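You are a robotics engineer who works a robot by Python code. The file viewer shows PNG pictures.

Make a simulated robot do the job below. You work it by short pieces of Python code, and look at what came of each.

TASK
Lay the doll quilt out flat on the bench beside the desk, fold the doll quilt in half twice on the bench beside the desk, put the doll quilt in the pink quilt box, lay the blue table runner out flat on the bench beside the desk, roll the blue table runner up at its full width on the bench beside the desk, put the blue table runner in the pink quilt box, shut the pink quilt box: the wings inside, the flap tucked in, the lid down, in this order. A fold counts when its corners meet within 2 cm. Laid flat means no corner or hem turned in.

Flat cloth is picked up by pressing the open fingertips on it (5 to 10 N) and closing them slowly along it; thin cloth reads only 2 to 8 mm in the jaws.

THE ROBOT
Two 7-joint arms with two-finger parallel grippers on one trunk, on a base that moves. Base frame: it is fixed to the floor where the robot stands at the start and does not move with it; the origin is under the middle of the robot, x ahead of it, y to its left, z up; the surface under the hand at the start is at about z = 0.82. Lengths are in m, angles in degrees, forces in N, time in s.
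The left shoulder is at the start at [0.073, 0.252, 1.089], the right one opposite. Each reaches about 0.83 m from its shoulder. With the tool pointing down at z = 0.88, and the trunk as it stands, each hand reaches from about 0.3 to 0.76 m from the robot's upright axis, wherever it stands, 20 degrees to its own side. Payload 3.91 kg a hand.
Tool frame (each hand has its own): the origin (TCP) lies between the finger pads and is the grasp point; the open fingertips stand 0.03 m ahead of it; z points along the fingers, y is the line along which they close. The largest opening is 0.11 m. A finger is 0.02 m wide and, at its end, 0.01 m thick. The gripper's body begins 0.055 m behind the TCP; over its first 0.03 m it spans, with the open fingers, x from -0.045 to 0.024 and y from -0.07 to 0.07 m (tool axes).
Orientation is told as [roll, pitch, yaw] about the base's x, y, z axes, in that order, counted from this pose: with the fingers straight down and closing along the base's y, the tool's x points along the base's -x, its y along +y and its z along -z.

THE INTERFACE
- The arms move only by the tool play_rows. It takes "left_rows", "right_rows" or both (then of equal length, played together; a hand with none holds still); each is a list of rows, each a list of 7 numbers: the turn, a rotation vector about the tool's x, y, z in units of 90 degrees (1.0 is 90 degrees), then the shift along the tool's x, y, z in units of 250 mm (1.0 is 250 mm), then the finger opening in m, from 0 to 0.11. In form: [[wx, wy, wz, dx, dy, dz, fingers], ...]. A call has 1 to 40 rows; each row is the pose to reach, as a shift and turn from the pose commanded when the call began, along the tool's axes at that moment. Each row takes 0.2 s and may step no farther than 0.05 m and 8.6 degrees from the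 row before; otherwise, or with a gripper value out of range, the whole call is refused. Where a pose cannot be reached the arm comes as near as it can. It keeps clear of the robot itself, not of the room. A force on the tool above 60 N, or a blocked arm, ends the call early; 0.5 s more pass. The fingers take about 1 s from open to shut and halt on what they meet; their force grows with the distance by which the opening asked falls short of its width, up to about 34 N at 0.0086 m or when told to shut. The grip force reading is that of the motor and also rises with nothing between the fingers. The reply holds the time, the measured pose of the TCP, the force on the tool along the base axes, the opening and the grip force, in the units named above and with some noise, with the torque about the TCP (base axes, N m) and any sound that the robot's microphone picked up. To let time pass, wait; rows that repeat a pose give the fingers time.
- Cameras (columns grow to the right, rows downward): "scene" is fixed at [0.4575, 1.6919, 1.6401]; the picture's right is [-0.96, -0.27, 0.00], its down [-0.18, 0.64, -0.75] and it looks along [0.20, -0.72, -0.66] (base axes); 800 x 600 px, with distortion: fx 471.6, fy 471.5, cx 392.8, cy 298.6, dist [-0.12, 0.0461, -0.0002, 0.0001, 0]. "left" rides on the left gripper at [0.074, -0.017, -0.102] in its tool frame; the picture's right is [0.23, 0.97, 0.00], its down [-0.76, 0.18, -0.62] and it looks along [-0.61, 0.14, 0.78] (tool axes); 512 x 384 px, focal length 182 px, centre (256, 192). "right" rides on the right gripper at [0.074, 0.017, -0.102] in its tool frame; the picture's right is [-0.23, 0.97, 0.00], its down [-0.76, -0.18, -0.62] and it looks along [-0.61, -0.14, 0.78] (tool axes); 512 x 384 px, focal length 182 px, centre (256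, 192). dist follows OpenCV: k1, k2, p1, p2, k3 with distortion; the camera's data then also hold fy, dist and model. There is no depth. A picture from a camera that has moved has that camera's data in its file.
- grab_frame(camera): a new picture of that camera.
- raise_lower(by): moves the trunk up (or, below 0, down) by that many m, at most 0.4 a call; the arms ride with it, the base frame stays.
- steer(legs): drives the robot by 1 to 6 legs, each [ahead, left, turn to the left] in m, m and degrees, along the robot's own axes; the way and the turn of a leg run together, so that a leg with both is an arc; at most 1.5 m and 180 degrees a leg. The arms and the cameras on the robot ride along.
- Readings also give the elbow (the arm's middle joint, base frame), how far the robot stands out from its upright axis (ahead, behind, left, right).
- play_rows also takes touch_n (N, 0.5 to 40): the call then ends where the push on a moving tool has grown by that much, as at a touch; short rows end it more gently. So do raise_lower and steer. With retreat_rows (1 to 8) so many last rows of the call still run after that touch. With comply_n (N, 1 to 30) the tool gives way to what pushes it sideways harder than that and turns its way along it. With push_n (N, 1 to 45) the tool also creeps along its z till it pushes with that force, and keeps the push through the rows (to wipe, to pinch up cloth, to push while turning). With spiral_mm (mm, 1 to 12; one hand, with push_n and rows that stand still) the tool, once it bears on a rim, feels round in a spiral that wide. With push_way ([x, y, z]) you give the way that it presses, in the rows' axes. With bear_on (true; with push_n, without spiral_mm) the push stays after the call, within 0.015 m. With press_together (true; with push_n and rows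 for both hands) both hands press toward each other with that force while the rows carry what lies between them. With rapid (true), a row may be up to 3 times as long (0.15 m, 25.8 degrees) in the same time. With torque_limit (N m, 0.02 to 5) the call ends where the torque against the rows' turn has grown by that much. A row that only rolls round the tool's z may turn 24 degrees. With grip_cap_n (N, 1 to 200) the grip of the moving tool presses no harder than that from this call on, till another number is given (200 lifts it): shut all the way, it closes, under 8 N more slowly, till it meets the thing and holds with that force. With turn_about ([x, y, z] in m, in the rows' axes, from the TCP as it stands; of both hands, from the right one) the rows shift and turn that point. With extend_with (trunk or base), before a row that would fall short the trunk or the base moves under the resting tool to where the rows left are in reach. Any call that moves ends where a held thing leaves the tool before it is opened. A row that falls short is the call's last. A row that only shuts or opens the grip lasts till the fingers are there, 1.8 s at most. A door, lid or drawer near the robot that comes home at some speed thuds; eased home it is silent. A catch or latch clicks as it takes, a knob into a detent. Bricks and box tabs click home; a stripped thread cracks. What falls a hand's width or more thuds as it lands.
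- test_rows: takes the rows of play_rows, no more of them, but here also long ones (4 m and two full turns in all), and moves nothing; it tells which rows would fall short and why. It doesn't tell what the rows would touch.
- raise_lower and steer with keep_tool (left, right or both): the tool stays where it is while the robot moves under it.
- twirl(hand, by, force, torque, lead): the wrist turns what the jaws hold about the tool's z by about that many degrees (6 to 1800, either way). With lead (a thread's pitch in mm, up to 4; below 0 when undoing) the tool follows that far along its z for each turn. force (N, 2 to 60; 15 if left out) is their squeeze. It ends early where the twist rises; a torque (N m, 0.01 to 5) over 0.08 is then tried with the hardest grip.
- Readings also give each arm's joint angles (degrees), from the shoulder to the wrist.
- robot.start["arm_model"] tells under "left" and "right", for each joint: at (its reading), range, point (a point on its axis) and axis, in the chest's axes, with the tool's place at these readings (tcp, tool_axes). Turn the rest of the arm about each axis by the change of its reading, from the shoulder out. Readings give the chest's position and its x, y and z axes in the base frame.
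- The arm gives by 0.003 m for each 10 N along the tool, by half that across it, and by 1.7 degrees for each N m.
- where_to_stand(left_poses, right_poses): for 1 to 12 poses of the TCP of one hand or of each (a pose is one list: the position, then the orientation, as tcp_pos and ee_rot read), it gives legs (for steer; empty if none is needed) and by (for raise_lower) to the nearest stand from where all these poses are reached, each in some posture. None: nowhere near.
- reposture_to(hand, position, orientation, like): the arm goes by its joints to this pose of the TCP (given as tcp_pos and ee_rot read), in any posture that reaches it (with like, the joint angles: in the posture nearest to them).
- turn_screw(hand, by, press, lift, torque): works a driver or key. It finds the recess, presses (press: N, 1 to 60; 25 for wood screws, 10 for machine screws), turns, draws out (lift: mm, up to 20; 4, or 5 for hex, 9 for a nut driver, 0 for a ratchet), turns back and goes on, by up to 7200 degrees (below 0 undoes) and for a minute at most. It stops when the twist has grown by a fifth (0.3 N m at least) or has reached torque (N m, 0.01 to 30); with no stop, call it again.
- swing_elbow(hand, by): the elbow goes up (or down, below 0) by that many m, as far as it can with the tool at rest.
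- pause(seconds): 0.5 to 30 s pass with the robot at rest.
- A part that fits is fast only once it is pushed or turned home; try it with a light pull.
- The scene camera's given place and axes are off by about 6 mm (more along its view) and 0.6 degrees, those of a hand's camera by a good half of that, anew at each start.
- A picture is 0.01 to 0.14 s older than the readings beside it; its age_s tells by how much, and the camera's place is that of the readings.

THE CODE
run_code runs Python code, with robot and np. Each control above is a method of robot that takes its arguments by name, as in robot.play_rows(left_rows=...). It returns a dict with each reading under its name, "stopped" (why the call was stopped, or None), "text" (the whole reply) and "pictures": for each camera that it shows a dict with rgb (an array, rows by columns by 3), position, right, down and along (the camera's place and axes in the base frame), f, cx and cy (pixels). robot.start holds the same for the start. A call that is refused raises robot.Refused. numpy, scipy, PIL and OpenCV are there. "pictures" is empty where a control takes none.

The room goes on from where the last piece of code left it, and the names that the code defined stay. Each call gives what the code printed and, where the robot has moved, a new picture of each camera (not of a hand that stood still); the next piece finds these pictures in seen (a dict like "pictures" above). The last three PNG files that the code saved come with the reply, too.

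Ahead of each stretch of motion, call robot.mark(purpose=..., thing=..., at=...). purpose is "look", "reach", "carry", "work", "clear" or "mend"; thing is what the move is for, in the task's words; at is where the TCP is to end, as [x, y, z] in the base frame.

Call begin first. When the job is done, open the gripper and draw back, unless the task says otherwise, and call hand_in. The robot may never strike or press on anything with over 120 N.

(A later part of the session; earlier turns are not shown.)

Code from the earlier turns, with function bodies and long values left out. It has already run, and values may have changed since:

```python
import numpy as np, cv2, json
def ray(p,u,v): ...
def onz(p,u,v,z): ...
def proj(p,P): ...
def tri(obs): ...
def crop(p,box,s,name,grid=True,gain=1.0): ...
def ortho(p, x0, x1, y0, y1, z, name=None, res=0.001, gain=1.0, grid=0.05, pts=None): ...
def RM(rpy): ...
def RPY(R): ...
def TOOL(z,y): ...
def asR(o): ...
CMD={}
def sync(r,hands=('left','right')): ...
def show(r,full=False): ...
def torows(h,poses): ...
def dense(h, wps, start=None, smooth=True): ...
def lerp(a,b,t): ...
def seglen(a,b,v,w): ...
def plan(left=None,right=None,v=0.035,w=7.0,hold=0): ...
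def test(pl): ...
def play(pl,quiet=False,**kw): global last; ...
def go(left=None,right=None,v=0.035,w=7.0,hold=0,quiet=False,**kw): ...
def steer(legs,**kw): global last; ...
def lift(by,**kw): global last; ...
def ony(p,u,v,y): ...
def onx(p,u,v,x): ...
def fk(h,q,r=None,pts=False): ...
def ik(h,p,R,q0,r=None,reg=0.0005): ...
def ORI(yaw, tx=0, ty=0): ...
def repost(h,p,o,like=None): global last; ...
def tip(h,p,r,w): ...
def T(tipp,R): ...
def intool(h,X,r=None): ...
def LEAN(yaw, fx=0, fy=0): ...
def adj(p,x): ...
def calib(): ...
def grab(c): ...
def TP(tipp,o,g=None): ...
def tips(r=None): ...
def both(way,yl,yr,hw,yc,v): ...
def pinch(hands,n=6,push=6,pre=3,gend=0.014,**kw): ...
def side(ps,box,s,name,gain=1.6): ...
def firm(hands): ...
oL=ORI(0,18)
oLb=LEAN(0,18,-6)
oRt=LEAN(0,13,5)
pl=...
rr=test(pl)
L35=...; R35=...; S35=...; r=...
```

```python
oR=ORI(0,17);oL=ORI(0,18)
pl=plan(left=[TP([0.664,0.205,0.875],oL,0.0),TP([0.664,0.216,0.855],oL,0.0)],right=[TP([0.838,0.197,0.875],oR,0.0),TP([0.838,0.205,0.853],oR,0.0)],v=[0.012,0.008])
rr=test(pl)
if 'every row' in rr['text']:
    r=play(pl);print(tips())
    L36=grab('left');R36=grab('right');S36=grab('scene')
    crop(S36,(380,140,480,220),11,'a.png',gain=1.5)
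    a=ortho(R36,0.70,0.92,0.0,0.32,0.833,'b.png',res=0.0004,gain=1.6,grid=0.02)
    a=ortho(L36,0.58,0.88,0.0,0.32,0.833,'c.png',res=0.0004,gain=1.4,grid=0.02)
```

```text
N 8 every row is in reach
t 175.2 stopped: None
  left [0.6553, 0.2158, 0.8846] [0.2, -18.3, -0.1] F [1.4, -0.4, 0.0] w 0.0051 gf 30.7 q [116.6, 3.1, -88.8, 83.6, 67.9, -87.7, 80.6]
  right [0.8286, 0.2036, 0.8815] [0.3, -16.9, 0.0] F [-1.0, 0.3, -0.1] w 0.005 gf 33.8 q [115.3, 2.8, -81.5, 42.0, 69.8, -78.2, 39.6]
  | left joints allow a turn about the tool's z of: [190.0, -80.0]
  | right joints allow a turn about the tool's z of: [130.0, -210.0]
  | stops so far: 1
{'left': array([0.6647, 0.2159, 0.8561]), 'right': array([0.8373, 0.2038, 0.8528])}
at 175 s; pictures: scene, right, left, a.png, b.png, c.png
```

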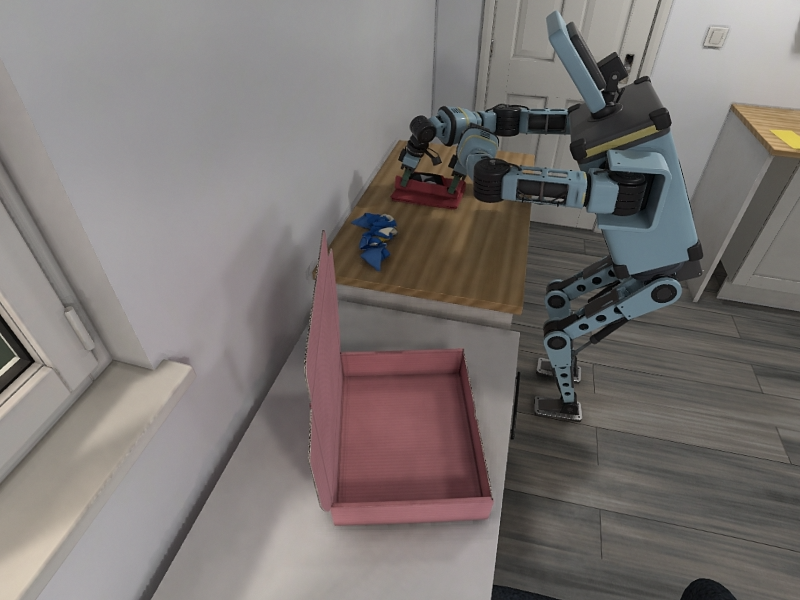

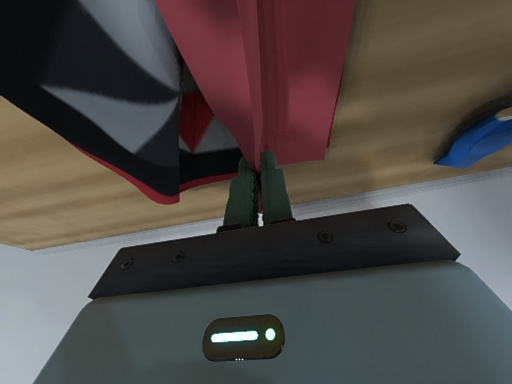

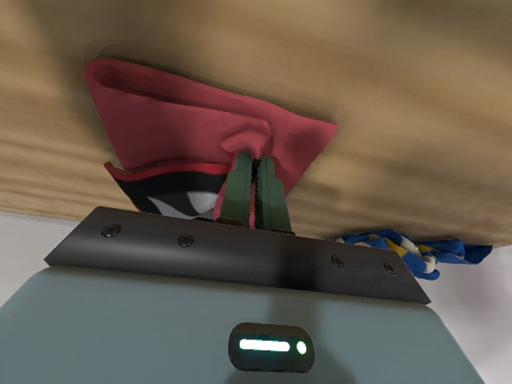

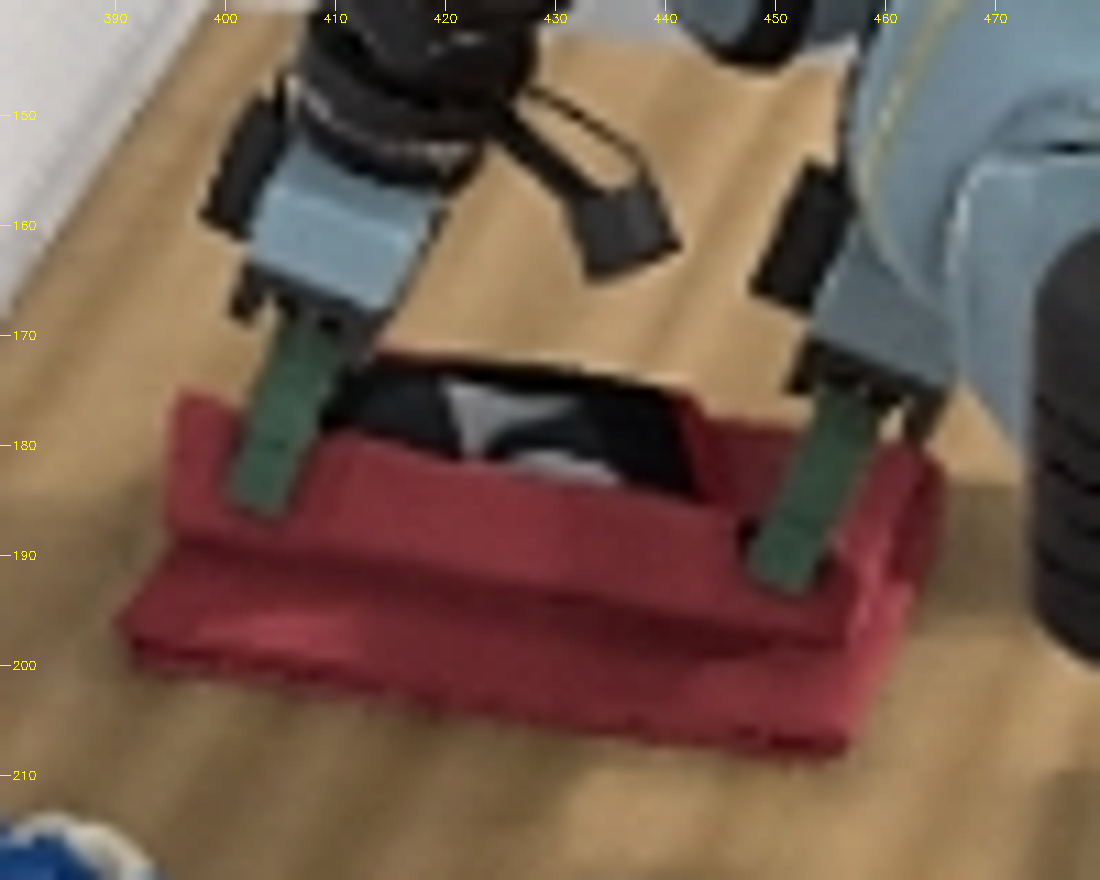

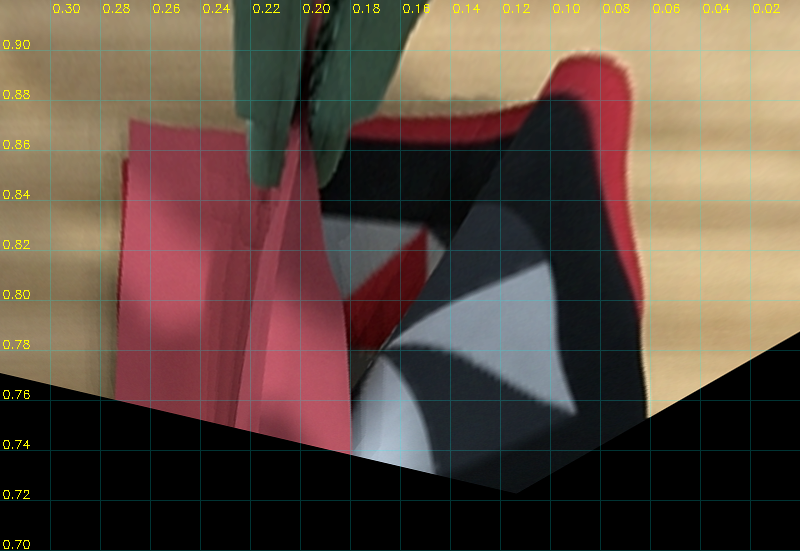

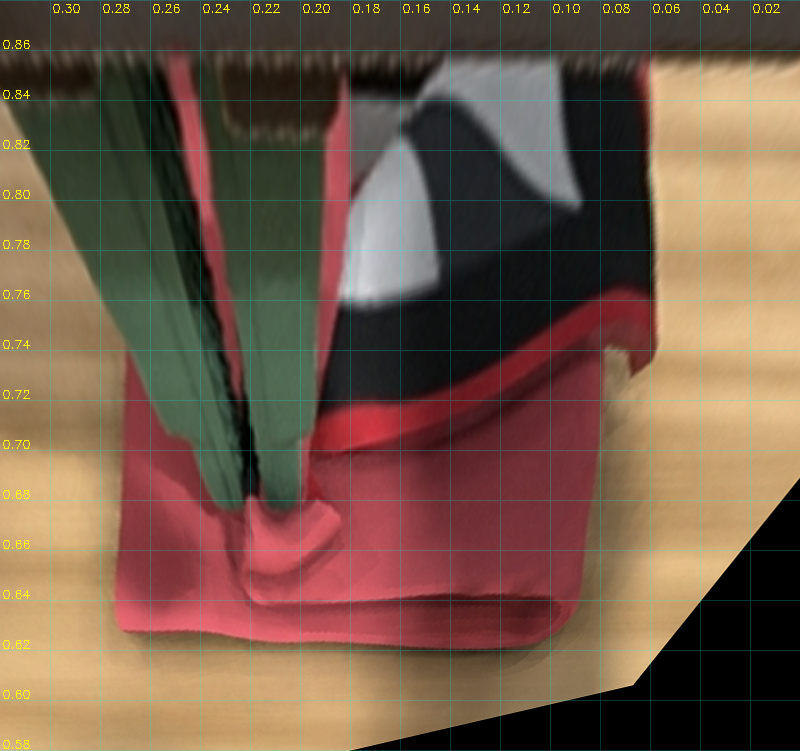

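```python
def brushpose(x,ypad,zt,fx,fy,w):
    # trailing (-y) fingertip at (x, ypad, zt)
    o=LEAN(0,fx,fy);c=np.array([x,ypad,zt])+o[:,1]*(w+0.003)/2
    return TP(c,o,w)
pl=plan(left=[brushpose(0.662,0.211,0.853,18,3,0.03),brushpose(0.660,0.213,0.847,18,6,0.06),brushpose(0.658,0.25,0.846,18,6,0.06),brushpose(0.658,0.288,0.847,18,6,0.06),brushpose(0.64,0.31,0.90,16,4,0.06)],
 right=[brushpose(0.838,0.199,0.850,18,3,0.03),brushpose(0.840,0.201,0.842,19,6,0.06),brushpose(0.842,0.245,0.841,21,7,0.06),brushpose(0.842,0.285,0.842,23,8,0.06),brushpose(0.83,0.29,0.90,23,8,0.06)],v=[0.006,0.006,0.008,0.008,0.02])
rr=test(pl)
if 'every row' in rr['text']:
    robot.mark(purpose='work',thing='doll quilt',at=[0.83,0.315,0.875])
    r=play(pl);print(tips())
    L37=grab('left');R37=grab('right');S37=grab('scene')
    crop(S37,(380,140,480,220),11,'a.png',gain=1.5)
    a=ortho(R37,0.70,0.92,0.0,0.32,0.833,'b.png',res=0.0004,gain=1.6,grid=0.02)
    a=ortho(L37,0.58,0.90,0.0,0.32,0.833,'c.png',res=0.0004,gain=1.4,grid=0.02)
```

```text
N 19 every row is in reach
t 179.6 stopped: None
  left [0.6326, 0.341, 0.9319] [4.0, -16.0, -0.4] F [-0.8, 0.5, -0.2] w 0.0594 gf 0.1 q [121.9, 22.4, -86.9, 103.2, 75.4, -94.5, 79.8]
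  right [0.8181, 0.3161, 0.9323] [8.2, -22.9, -1.5] F [-1.5, 0.1, -0.7] w 0.0601 gf 0.0 q [119.0, -6.9, -80.4, 39.6, 70.2, -73.3, 46.9]
  | left joints allow a turn about the tool's z of: [220.0, -90.0]
  | right joints allow a turn about the tool's z of: [130.0, -220.0]
  | stops so far: 1
{'left': array([0.6409, 0.343 , 0.9031]), 'right': array([0.8298, 0.3201, 0.9049])}
at 180 s; pictures: scene, right, left, a.png, b.png, c.png
```

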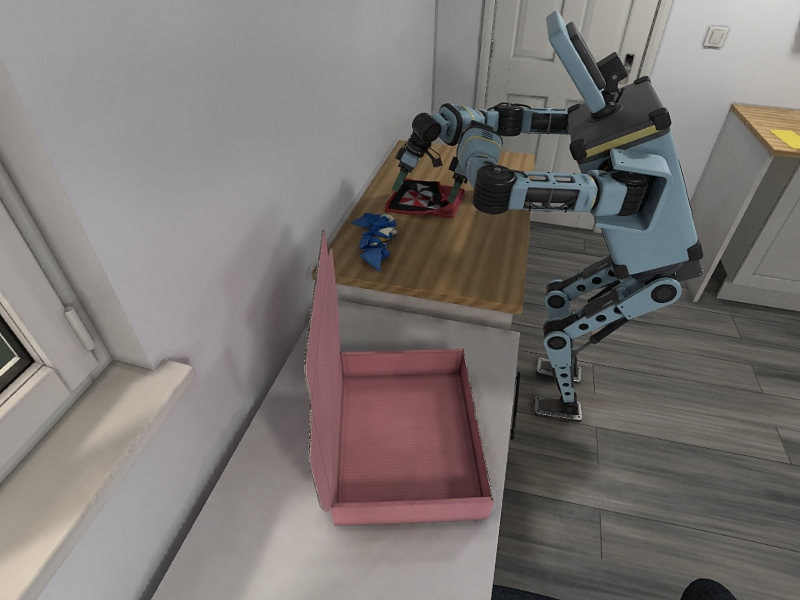

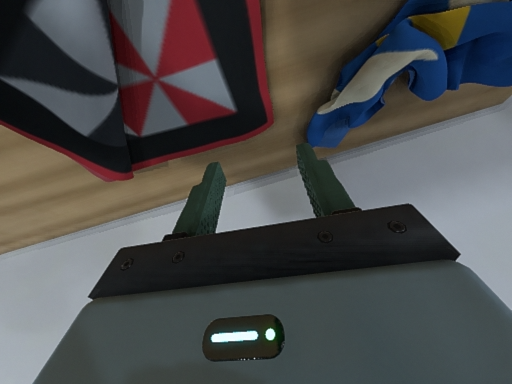

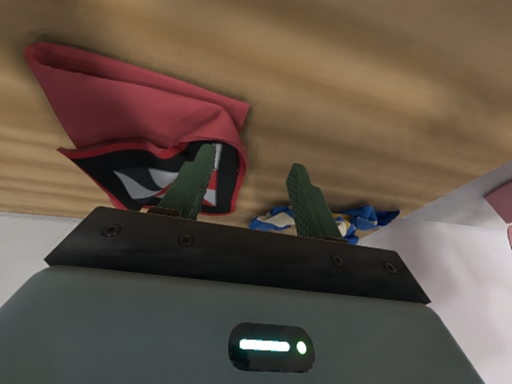

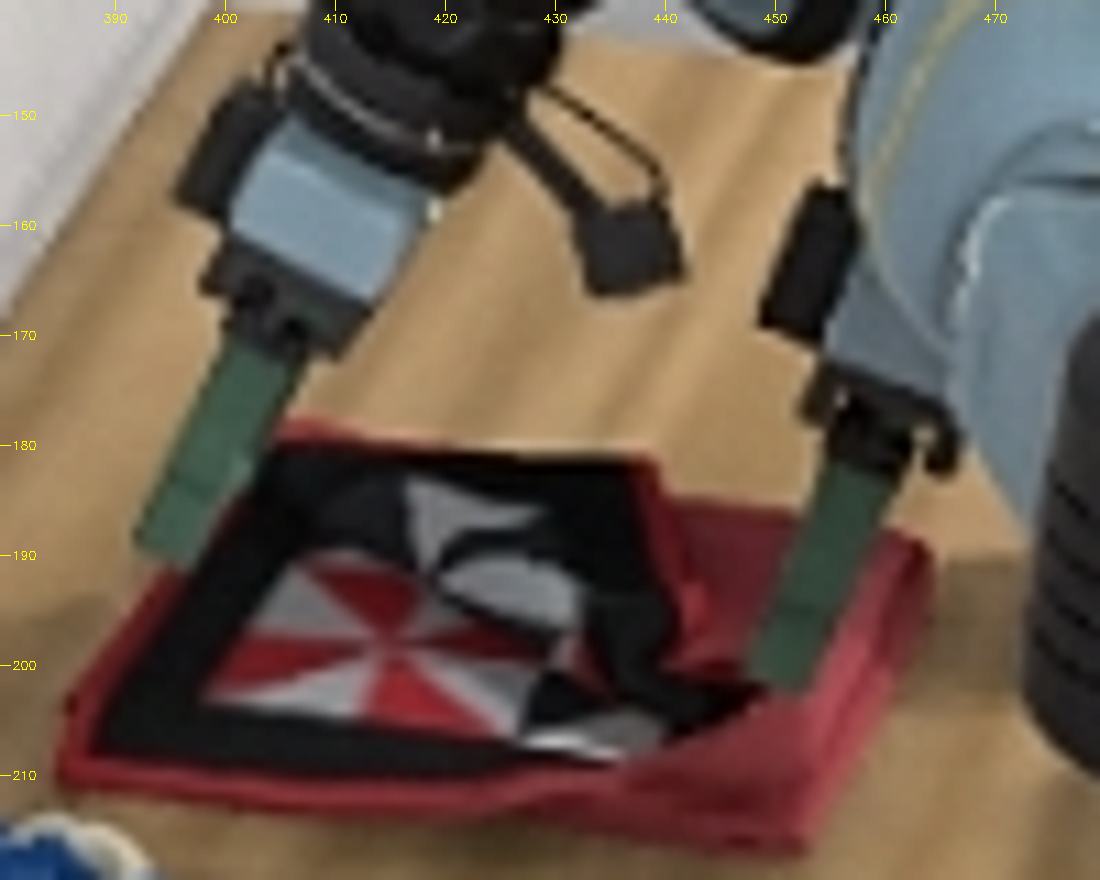

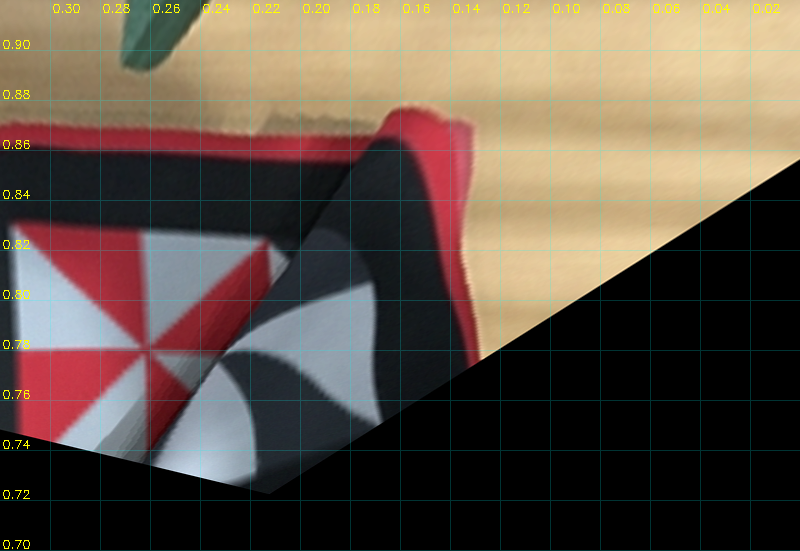

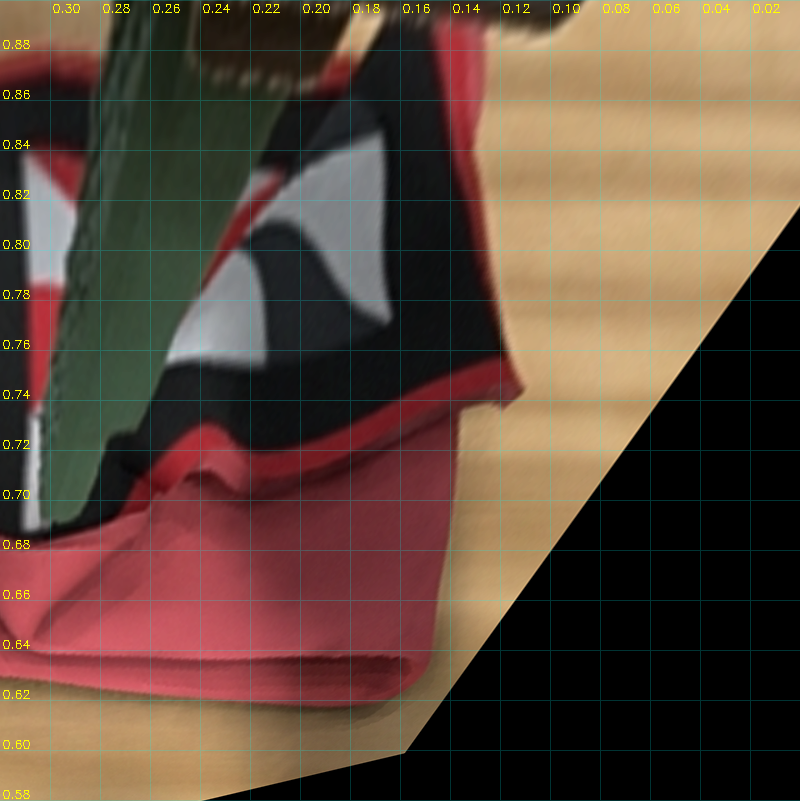

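```python
crop(L37,(10,25,270,225),5,'a.png',gain=1.5)
a=ortho(R37,0.70,0.92,0.1,0.42,0.83,'b.png',res=0.0004,gain=1.6,grid=0.02)
a=ortho(S37,0.58,0.92,0.08,0.42,0.83,'c.png',res=0.0004,gain=1.6,grid=0.02)
print(tri([(R37,273,124),(S37,385,210)]),tri([(L37,249.5,103.5),(S37,452.5,216)]))
```

```text
(array([0.8621, 0.3523, 0.8297]), [0.001, 0.001]) (array([0.6336, 0.3344, 0.8302]), [0.0013, 0.0013])
at 180 s; pictures: a.png, b.png, c.png
```

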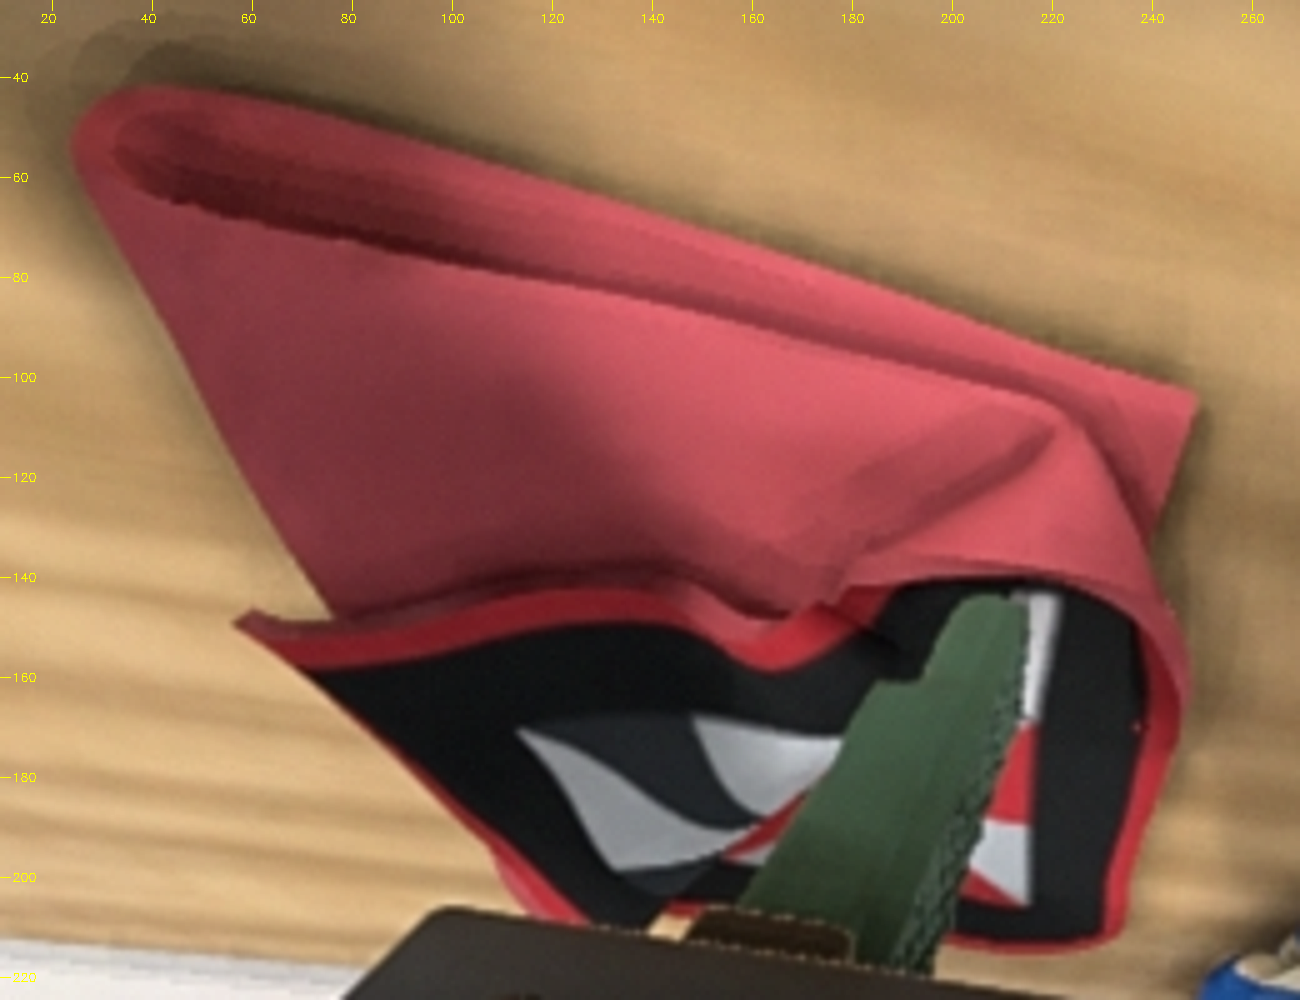

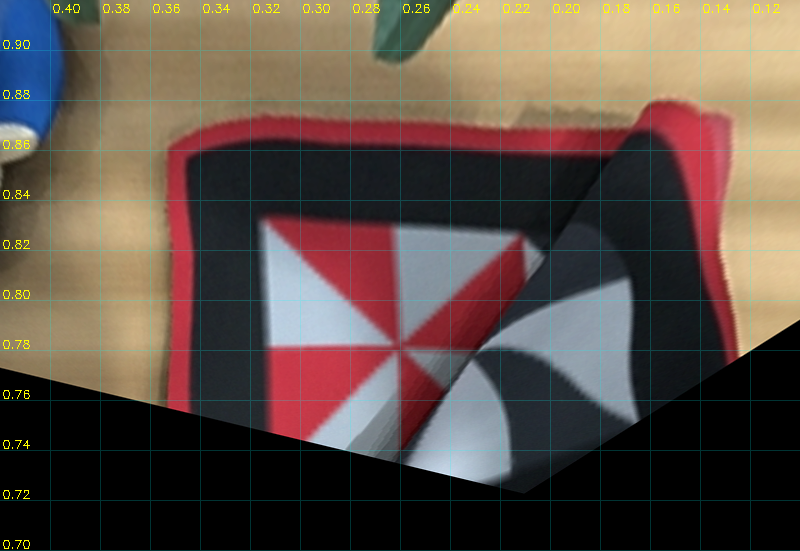

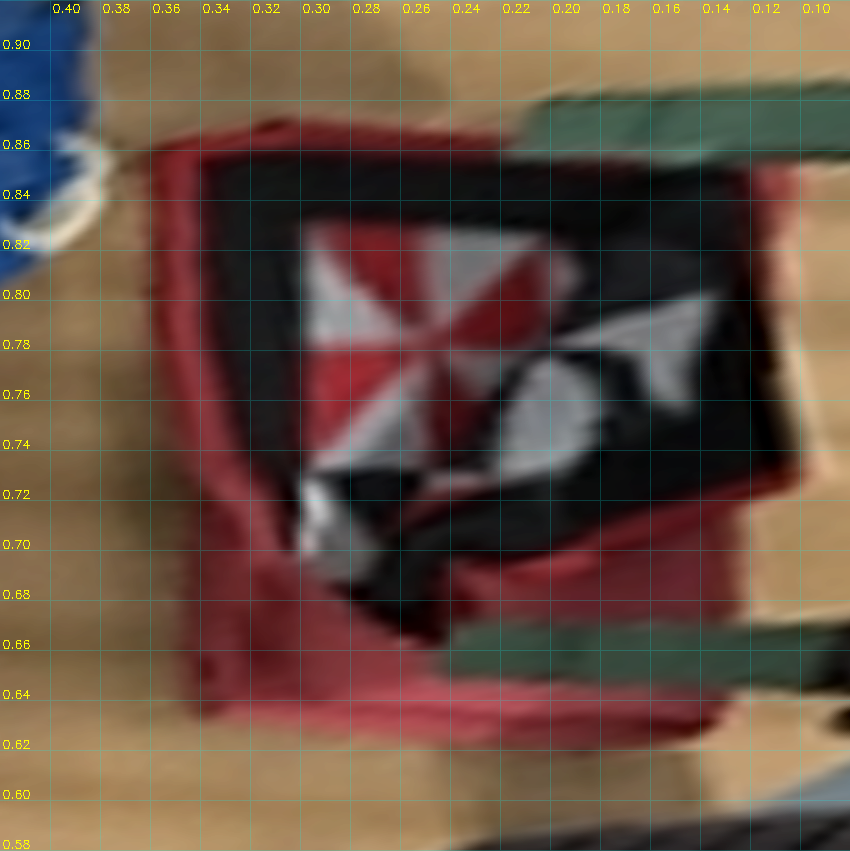

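```python
print('now  left hem',[onz(L37,*uv,0.831) for uv in((249.5,103.5),(245,117),(240.5,131))])
print('now near edge',[onz(L37,*uv,0.826) for uv in((225,95),(160,73),(100,53.5),(60,44))])
crop(L36,(70,45,350,200),4,'a.png',gain=1.5)
crop(S37,(378,195,460,222),16,'b.png',gain=1.9)
crop(R37,(120,90,290,190),8,'c.png',gain=2.0)
```

```text
now  left hem [array([0.6318, 0.3345, 0.831 ]), array([0.6474, 0.3328, 0.831 ]), array([0.6659, 0.3309, 0.831 ])]
now near edge [array([0.6316, 0.3096, 0.826 ]), array([0.6252, 0.2509, 0.826 ]), array([0.6209, 0.2052, 0.826 ]), array([0.621 , 0.1769, 0.826 ])]
at 180 s; pictures: a.png, b.png, c.png
```

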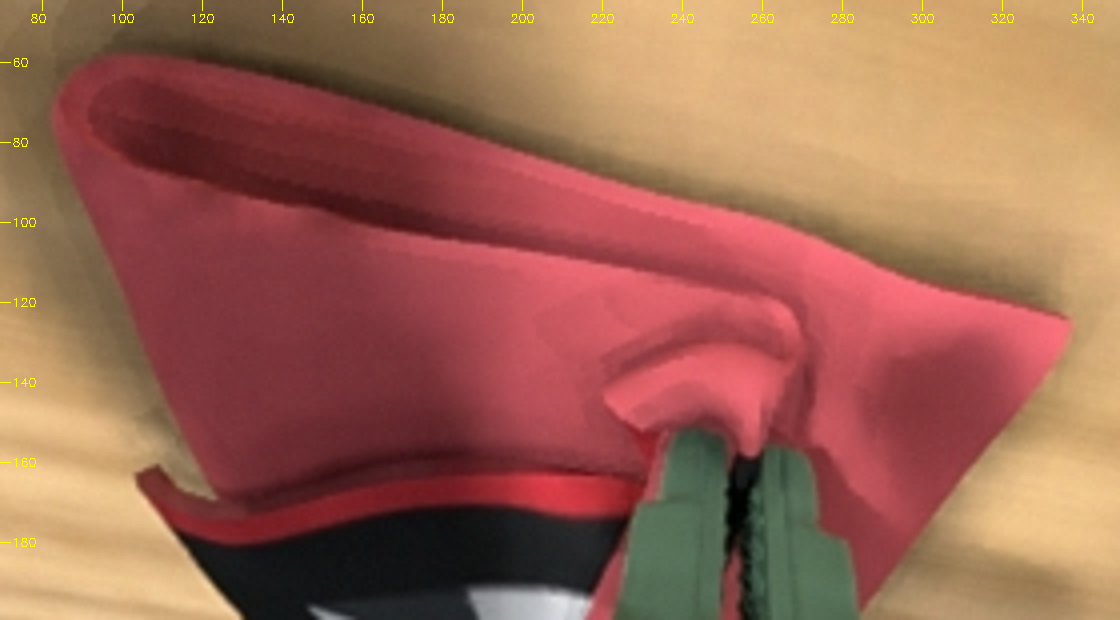

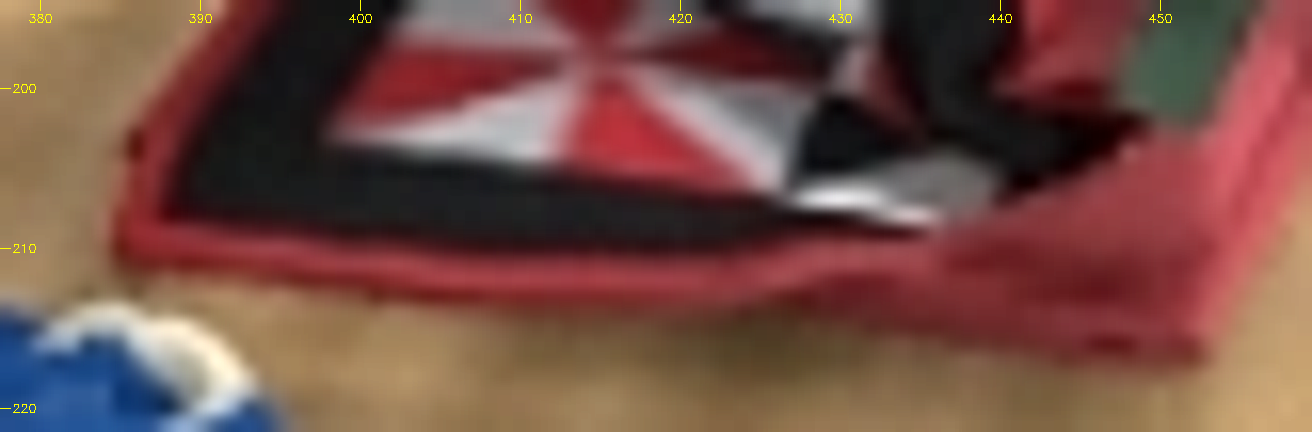

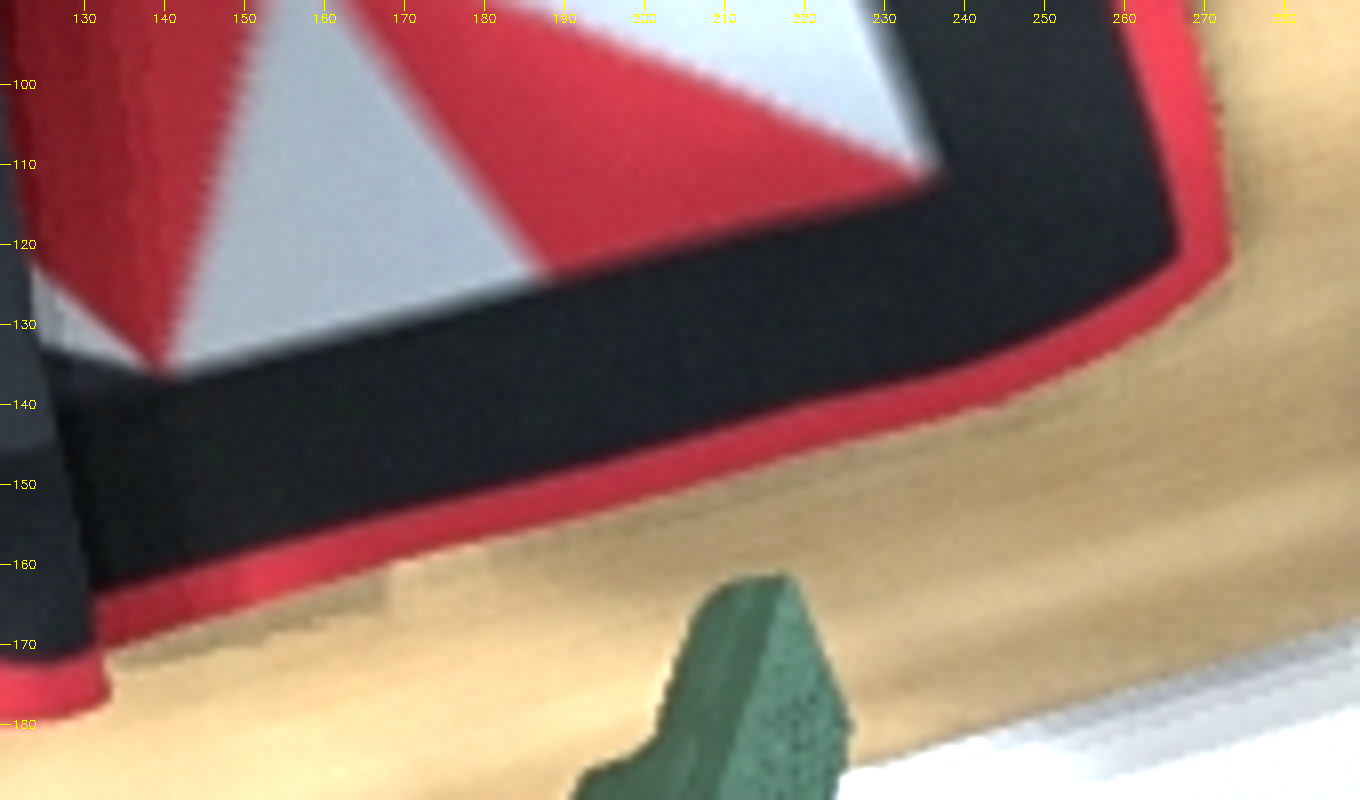

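```python
oR=ORI(0,20)
robot.mark(purpose='mend',thing='doll quilt',at=[0.83,0.213,0.865])
r=go(right=[TP([0.839,0.255,0.865],oR,0.004),TP([0.839,0.247,0.840],oR,0.004)],v=[0.025,0.008],quiet=True);print(tips(),r['right_force'])
dz=tips()['right'][2]-0.840
r=go(right=[TP([0.839,0.247,0.8355-dz],oR,0.004)],v=0.003,hold=2);print(tips())
R38=grab('right');S38=grab('scene');crop(S38,(378,165,470,222),13,'b.png',gain=1.7)
```

```text
{'left': array([0.6408, 0.3429, 0.9032]), 'right': array([0.8405, 0.2472, 0.8405])} [0.3, -0.1, -1.0]
t 182.7 stopped: None
  left [0.6324, 0.3409, 0.9321] [4.0, -16.0, -0.5] F [-0.2, 0.1, 0.0] w 0.0594 gf 0.2 q [121.9, 22.4, -86.9, 103.2, 75.3, -94.5, 79.8]
  right [0.829, 0.2458, 0.8645] [0.0, -20.2, 0.0] F [0.1, 0.2, 1.5] w 0.0043 gf 0.1 q [113.7, -2.8, -82.7, 38.3, 66.2, -74.2, 42.7]
  | right joints allow a turn about the tool's z of: [130.0, -210.0]
  | stops so far: 1
{'left': array([0.6407, 0.3429, 0.9033]), 'right': array([0.8394, 0.2458, 0.8363])}
at 183 s; pictures: scene, right, b.png
```

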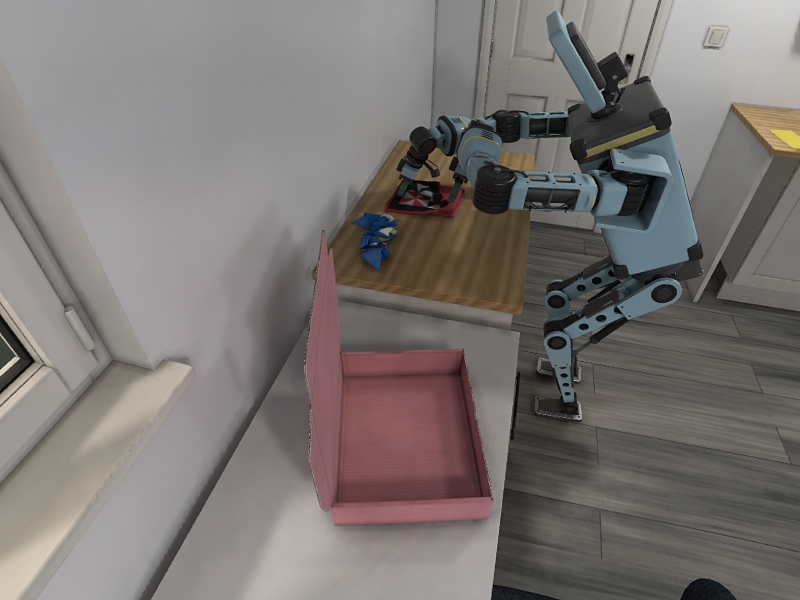

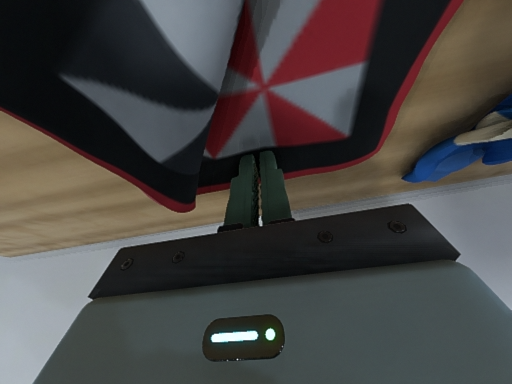

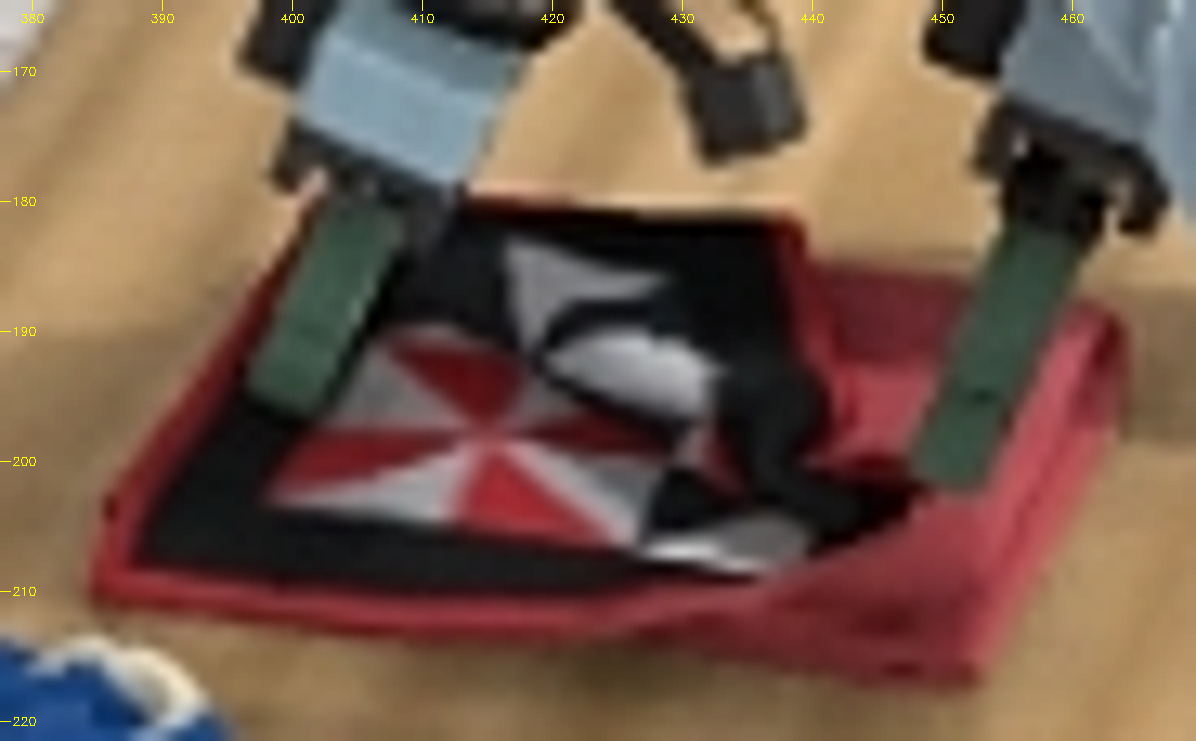

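```python
p,R,g=CMD['right']
r=go(right=[(p+[0,-0.016,0.0006],R,g)],v=0.004,hold=1);print(tips())
R39=grab('right');S39=grab('scene');crop(S39,(378,165,470,222),13,'b.png',gain=1.7)
ortho(R39,0.70,0.92,0.1,0.42,0.83,'a.png',res=0.0004,gain=1.6,grid=0.02);
```

```text
t 184.0 stopped: None
  left [0.6324, 0.3409, 0.9321] [4.0, -16.0, -0.5] F [0.4, 0.1, 0.6] w 0.0594 gf 0.1 q [121.9, 22.4, -86.9, 103.2, 75.3, -94.5, 79.8]
  right [0.829, 0.2316, 0.8646] [0.0, -20.2, 0.0] F [-0.4, 1.0, 1.3] w 0.0043 gf 0.0 q [113.4, 0.5, -82.3, 42.3, 65.9, -74.8, 43.2]
  | right joints allow a turn about the tool's z of: [130.0, -210.0]
  | stops so far: 1
{'left': array([0.6407, 0.3429, 0.9033]), 'right': array([0.8394, 0.2316, 0.8364])}
at 184 s; pictures: scene, right, b.png, a.png
```

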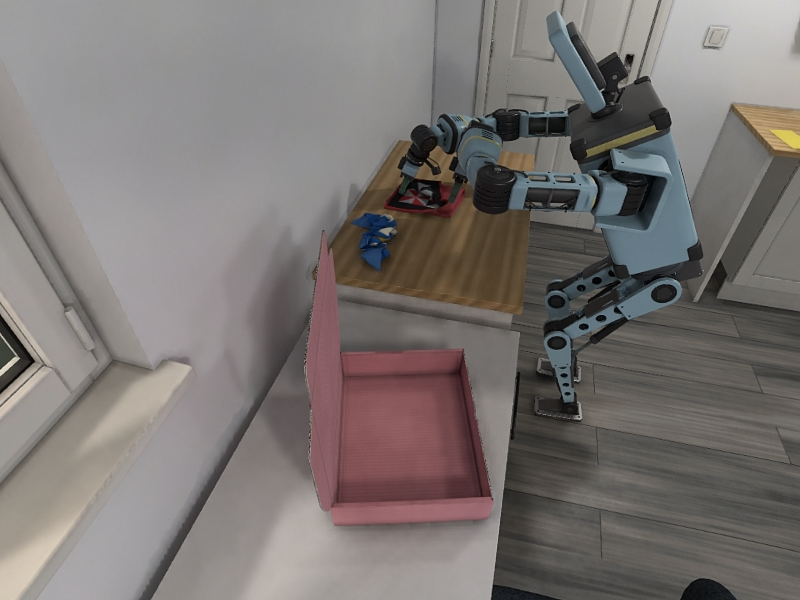

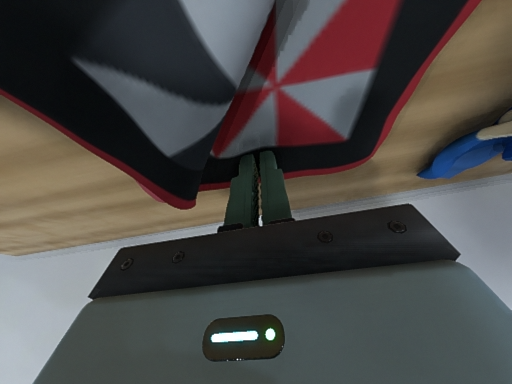

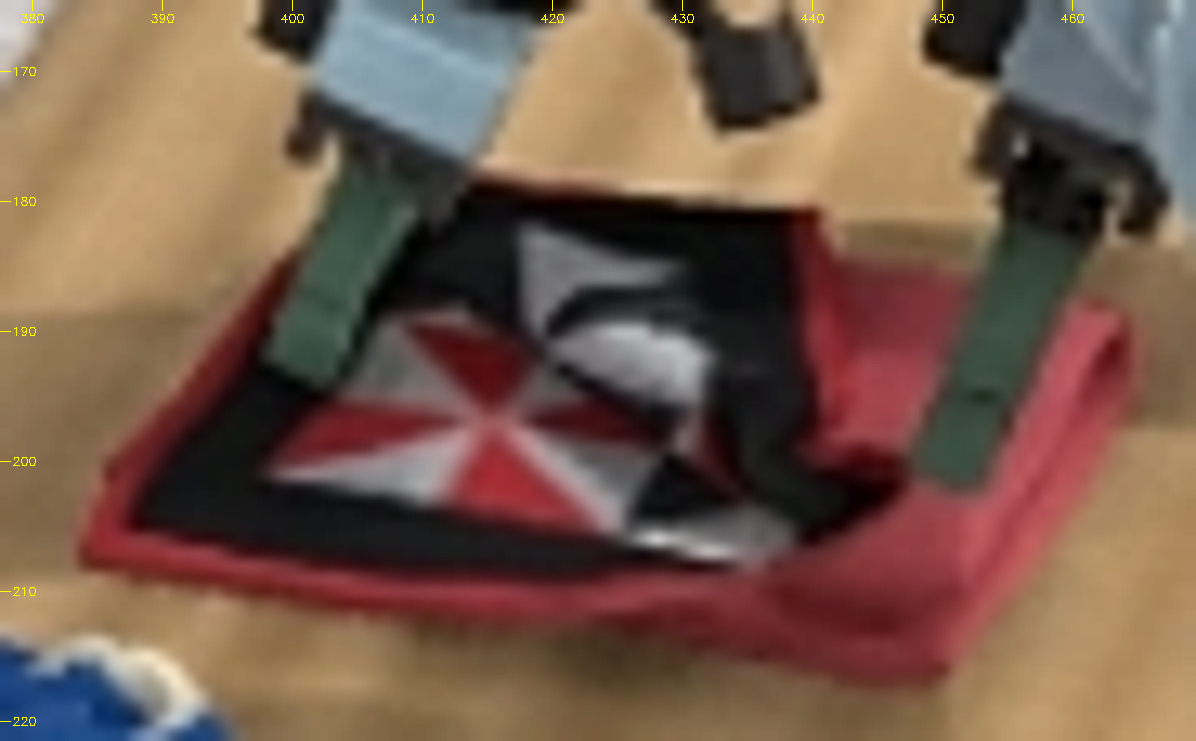

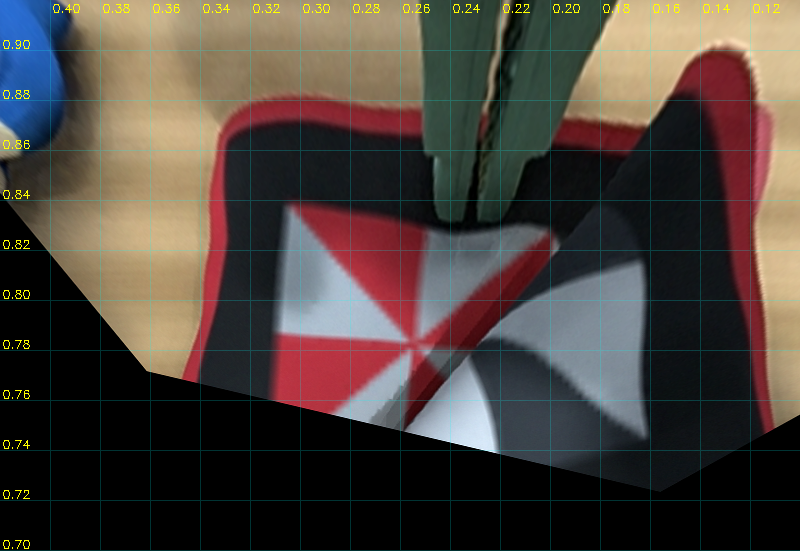

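```python
oL=ORI(0,20)
pl=plan(left=[TP([0.664,0.21,0.89],oL,0.055),TP([0.668,0.207,0.845],oL,0.055)],v=[0.03,0.012])
rr=test(pl)
if 'every row' in rr['text']:
    robot.mark(purpose='mend',thing='doll quilt',at=[0.658,0.207,0.865])
    r=play(pl,quiet=True);print(r['stopped'])
    p,R,g=CMD['left']
    r=play({'left':[(p,R,g)]*5},push_n=12,bear_on=True);print(tips(),r['left_moment'])
    L40=grab('left');S40=grab('scene');crop(S40,(378,165,470,222),13,'b.png',gain=1.7)
```

```text
N 9 left hand would fall short: row 4, 5, 6, 7, 8, 9 (row 4: the arm would meet the other arm; short by 0.015 m and 1.0 degrees; the last pose is in reach with the trunk moved by 0.05 m; with extend_with the robot looks for a place from which the rows are in reach)
at 184 s; pictures: scene
```

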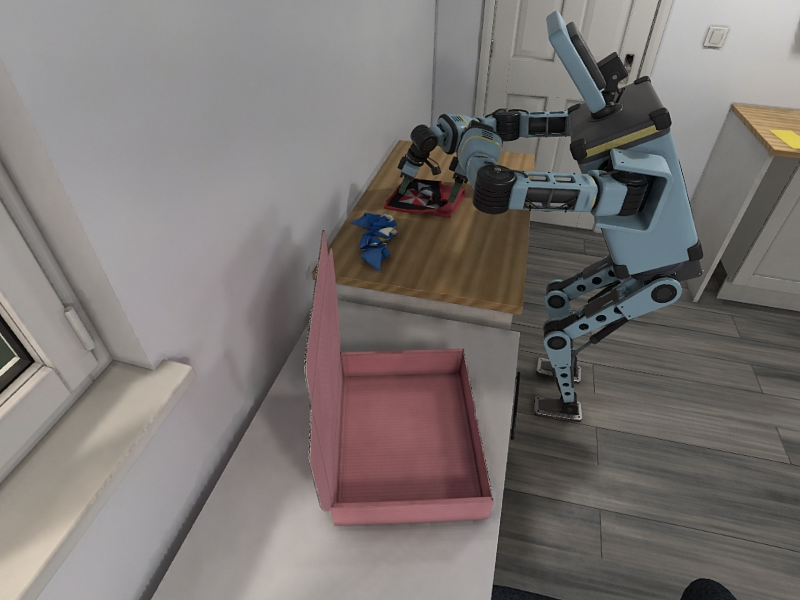

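```python
for yaw,tx in((0,30),(-20,25),(-25,30),(-15,30)):
    oL=ORI(yaw,tx)
    pl=plan(left=[TP([0.664,0.215,0.89],oL,0.055),TP([0.668,0.21,0.845],oL,0.055),TP([0.668,0.21,0.835],oL,0.055)],v=[0.03,0.012,0.01])
    print(yaw,tx);rr=test(pl)
```

```text
0 30
N 10 every row is in reach
-20 25
N 10 every row is in reach
-25 30
N 10 every row is in reach
-15 30
N 10 every row is in reach
at 184 s; pictures: scene
```

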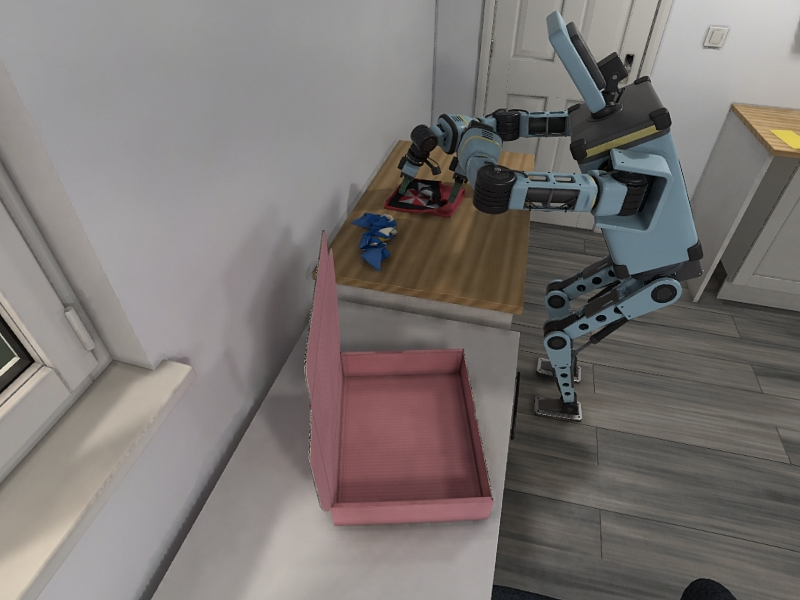

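```python
oL=ORI(-15,28)
pl=plan(left=[TP([0.666,0.215,0.89],oL,0.055),TP([0.670,0.21,0.846],oL,0.055)],v=[0.03,0.012])
rr=test(pl)
def down(h): return [float(x) for x in CMD[h][1].T@[0,0,-1.]]
if 'every row' in rr['text']:
    robot.mark(purpose='mend',thing='doll quilt',at=[0.658,0.213,0.862])
    r=play(pl,quiet=True);print(r['stopped'])
    p,R,g=CMD['left']
    r=play({'left':[(p,R,g)]*4},push_n=12,bear_on=True,push_way=down('left'));print(tips(),r['left_moment'])
    L40=grab('left');S40=grab('scene');crop(S40,(378,165,470,222),13,'b.png',gain=1.7)
```

```text
N 9 every row is in reach
None
t 187.5 stopped: None
  left [0.6569, 0.2151, 0.8629] [0.0, -28.4, -14.7] F [0.3, 1.3, 8.3] w 0.0549 gf 0.0 q [115.2, 7.6, -93.2, 92.4, 57.1, -77.6, 74.3]
  right [0.8288, 0.2318, 0.8649] [0.0, -20.1, -0.1] F [1.2, 0.4, 0.3] w 0.0043 gf 0.0 q [114.4, 0.6, -84.5, 42.4, 68.0, -74.1, 43.6]
  | left joints allow a turn about the tool's z of: [170.0, -110.0]
  | stops so far: 1
{'left': array([0.6707, 0.2115, 0.8365]), 'right': array([0.8391, 0.2318, 0.8367])} [0.01, -0.03, 0.09]
at 188 s; pictures: scene, left, b.png
```

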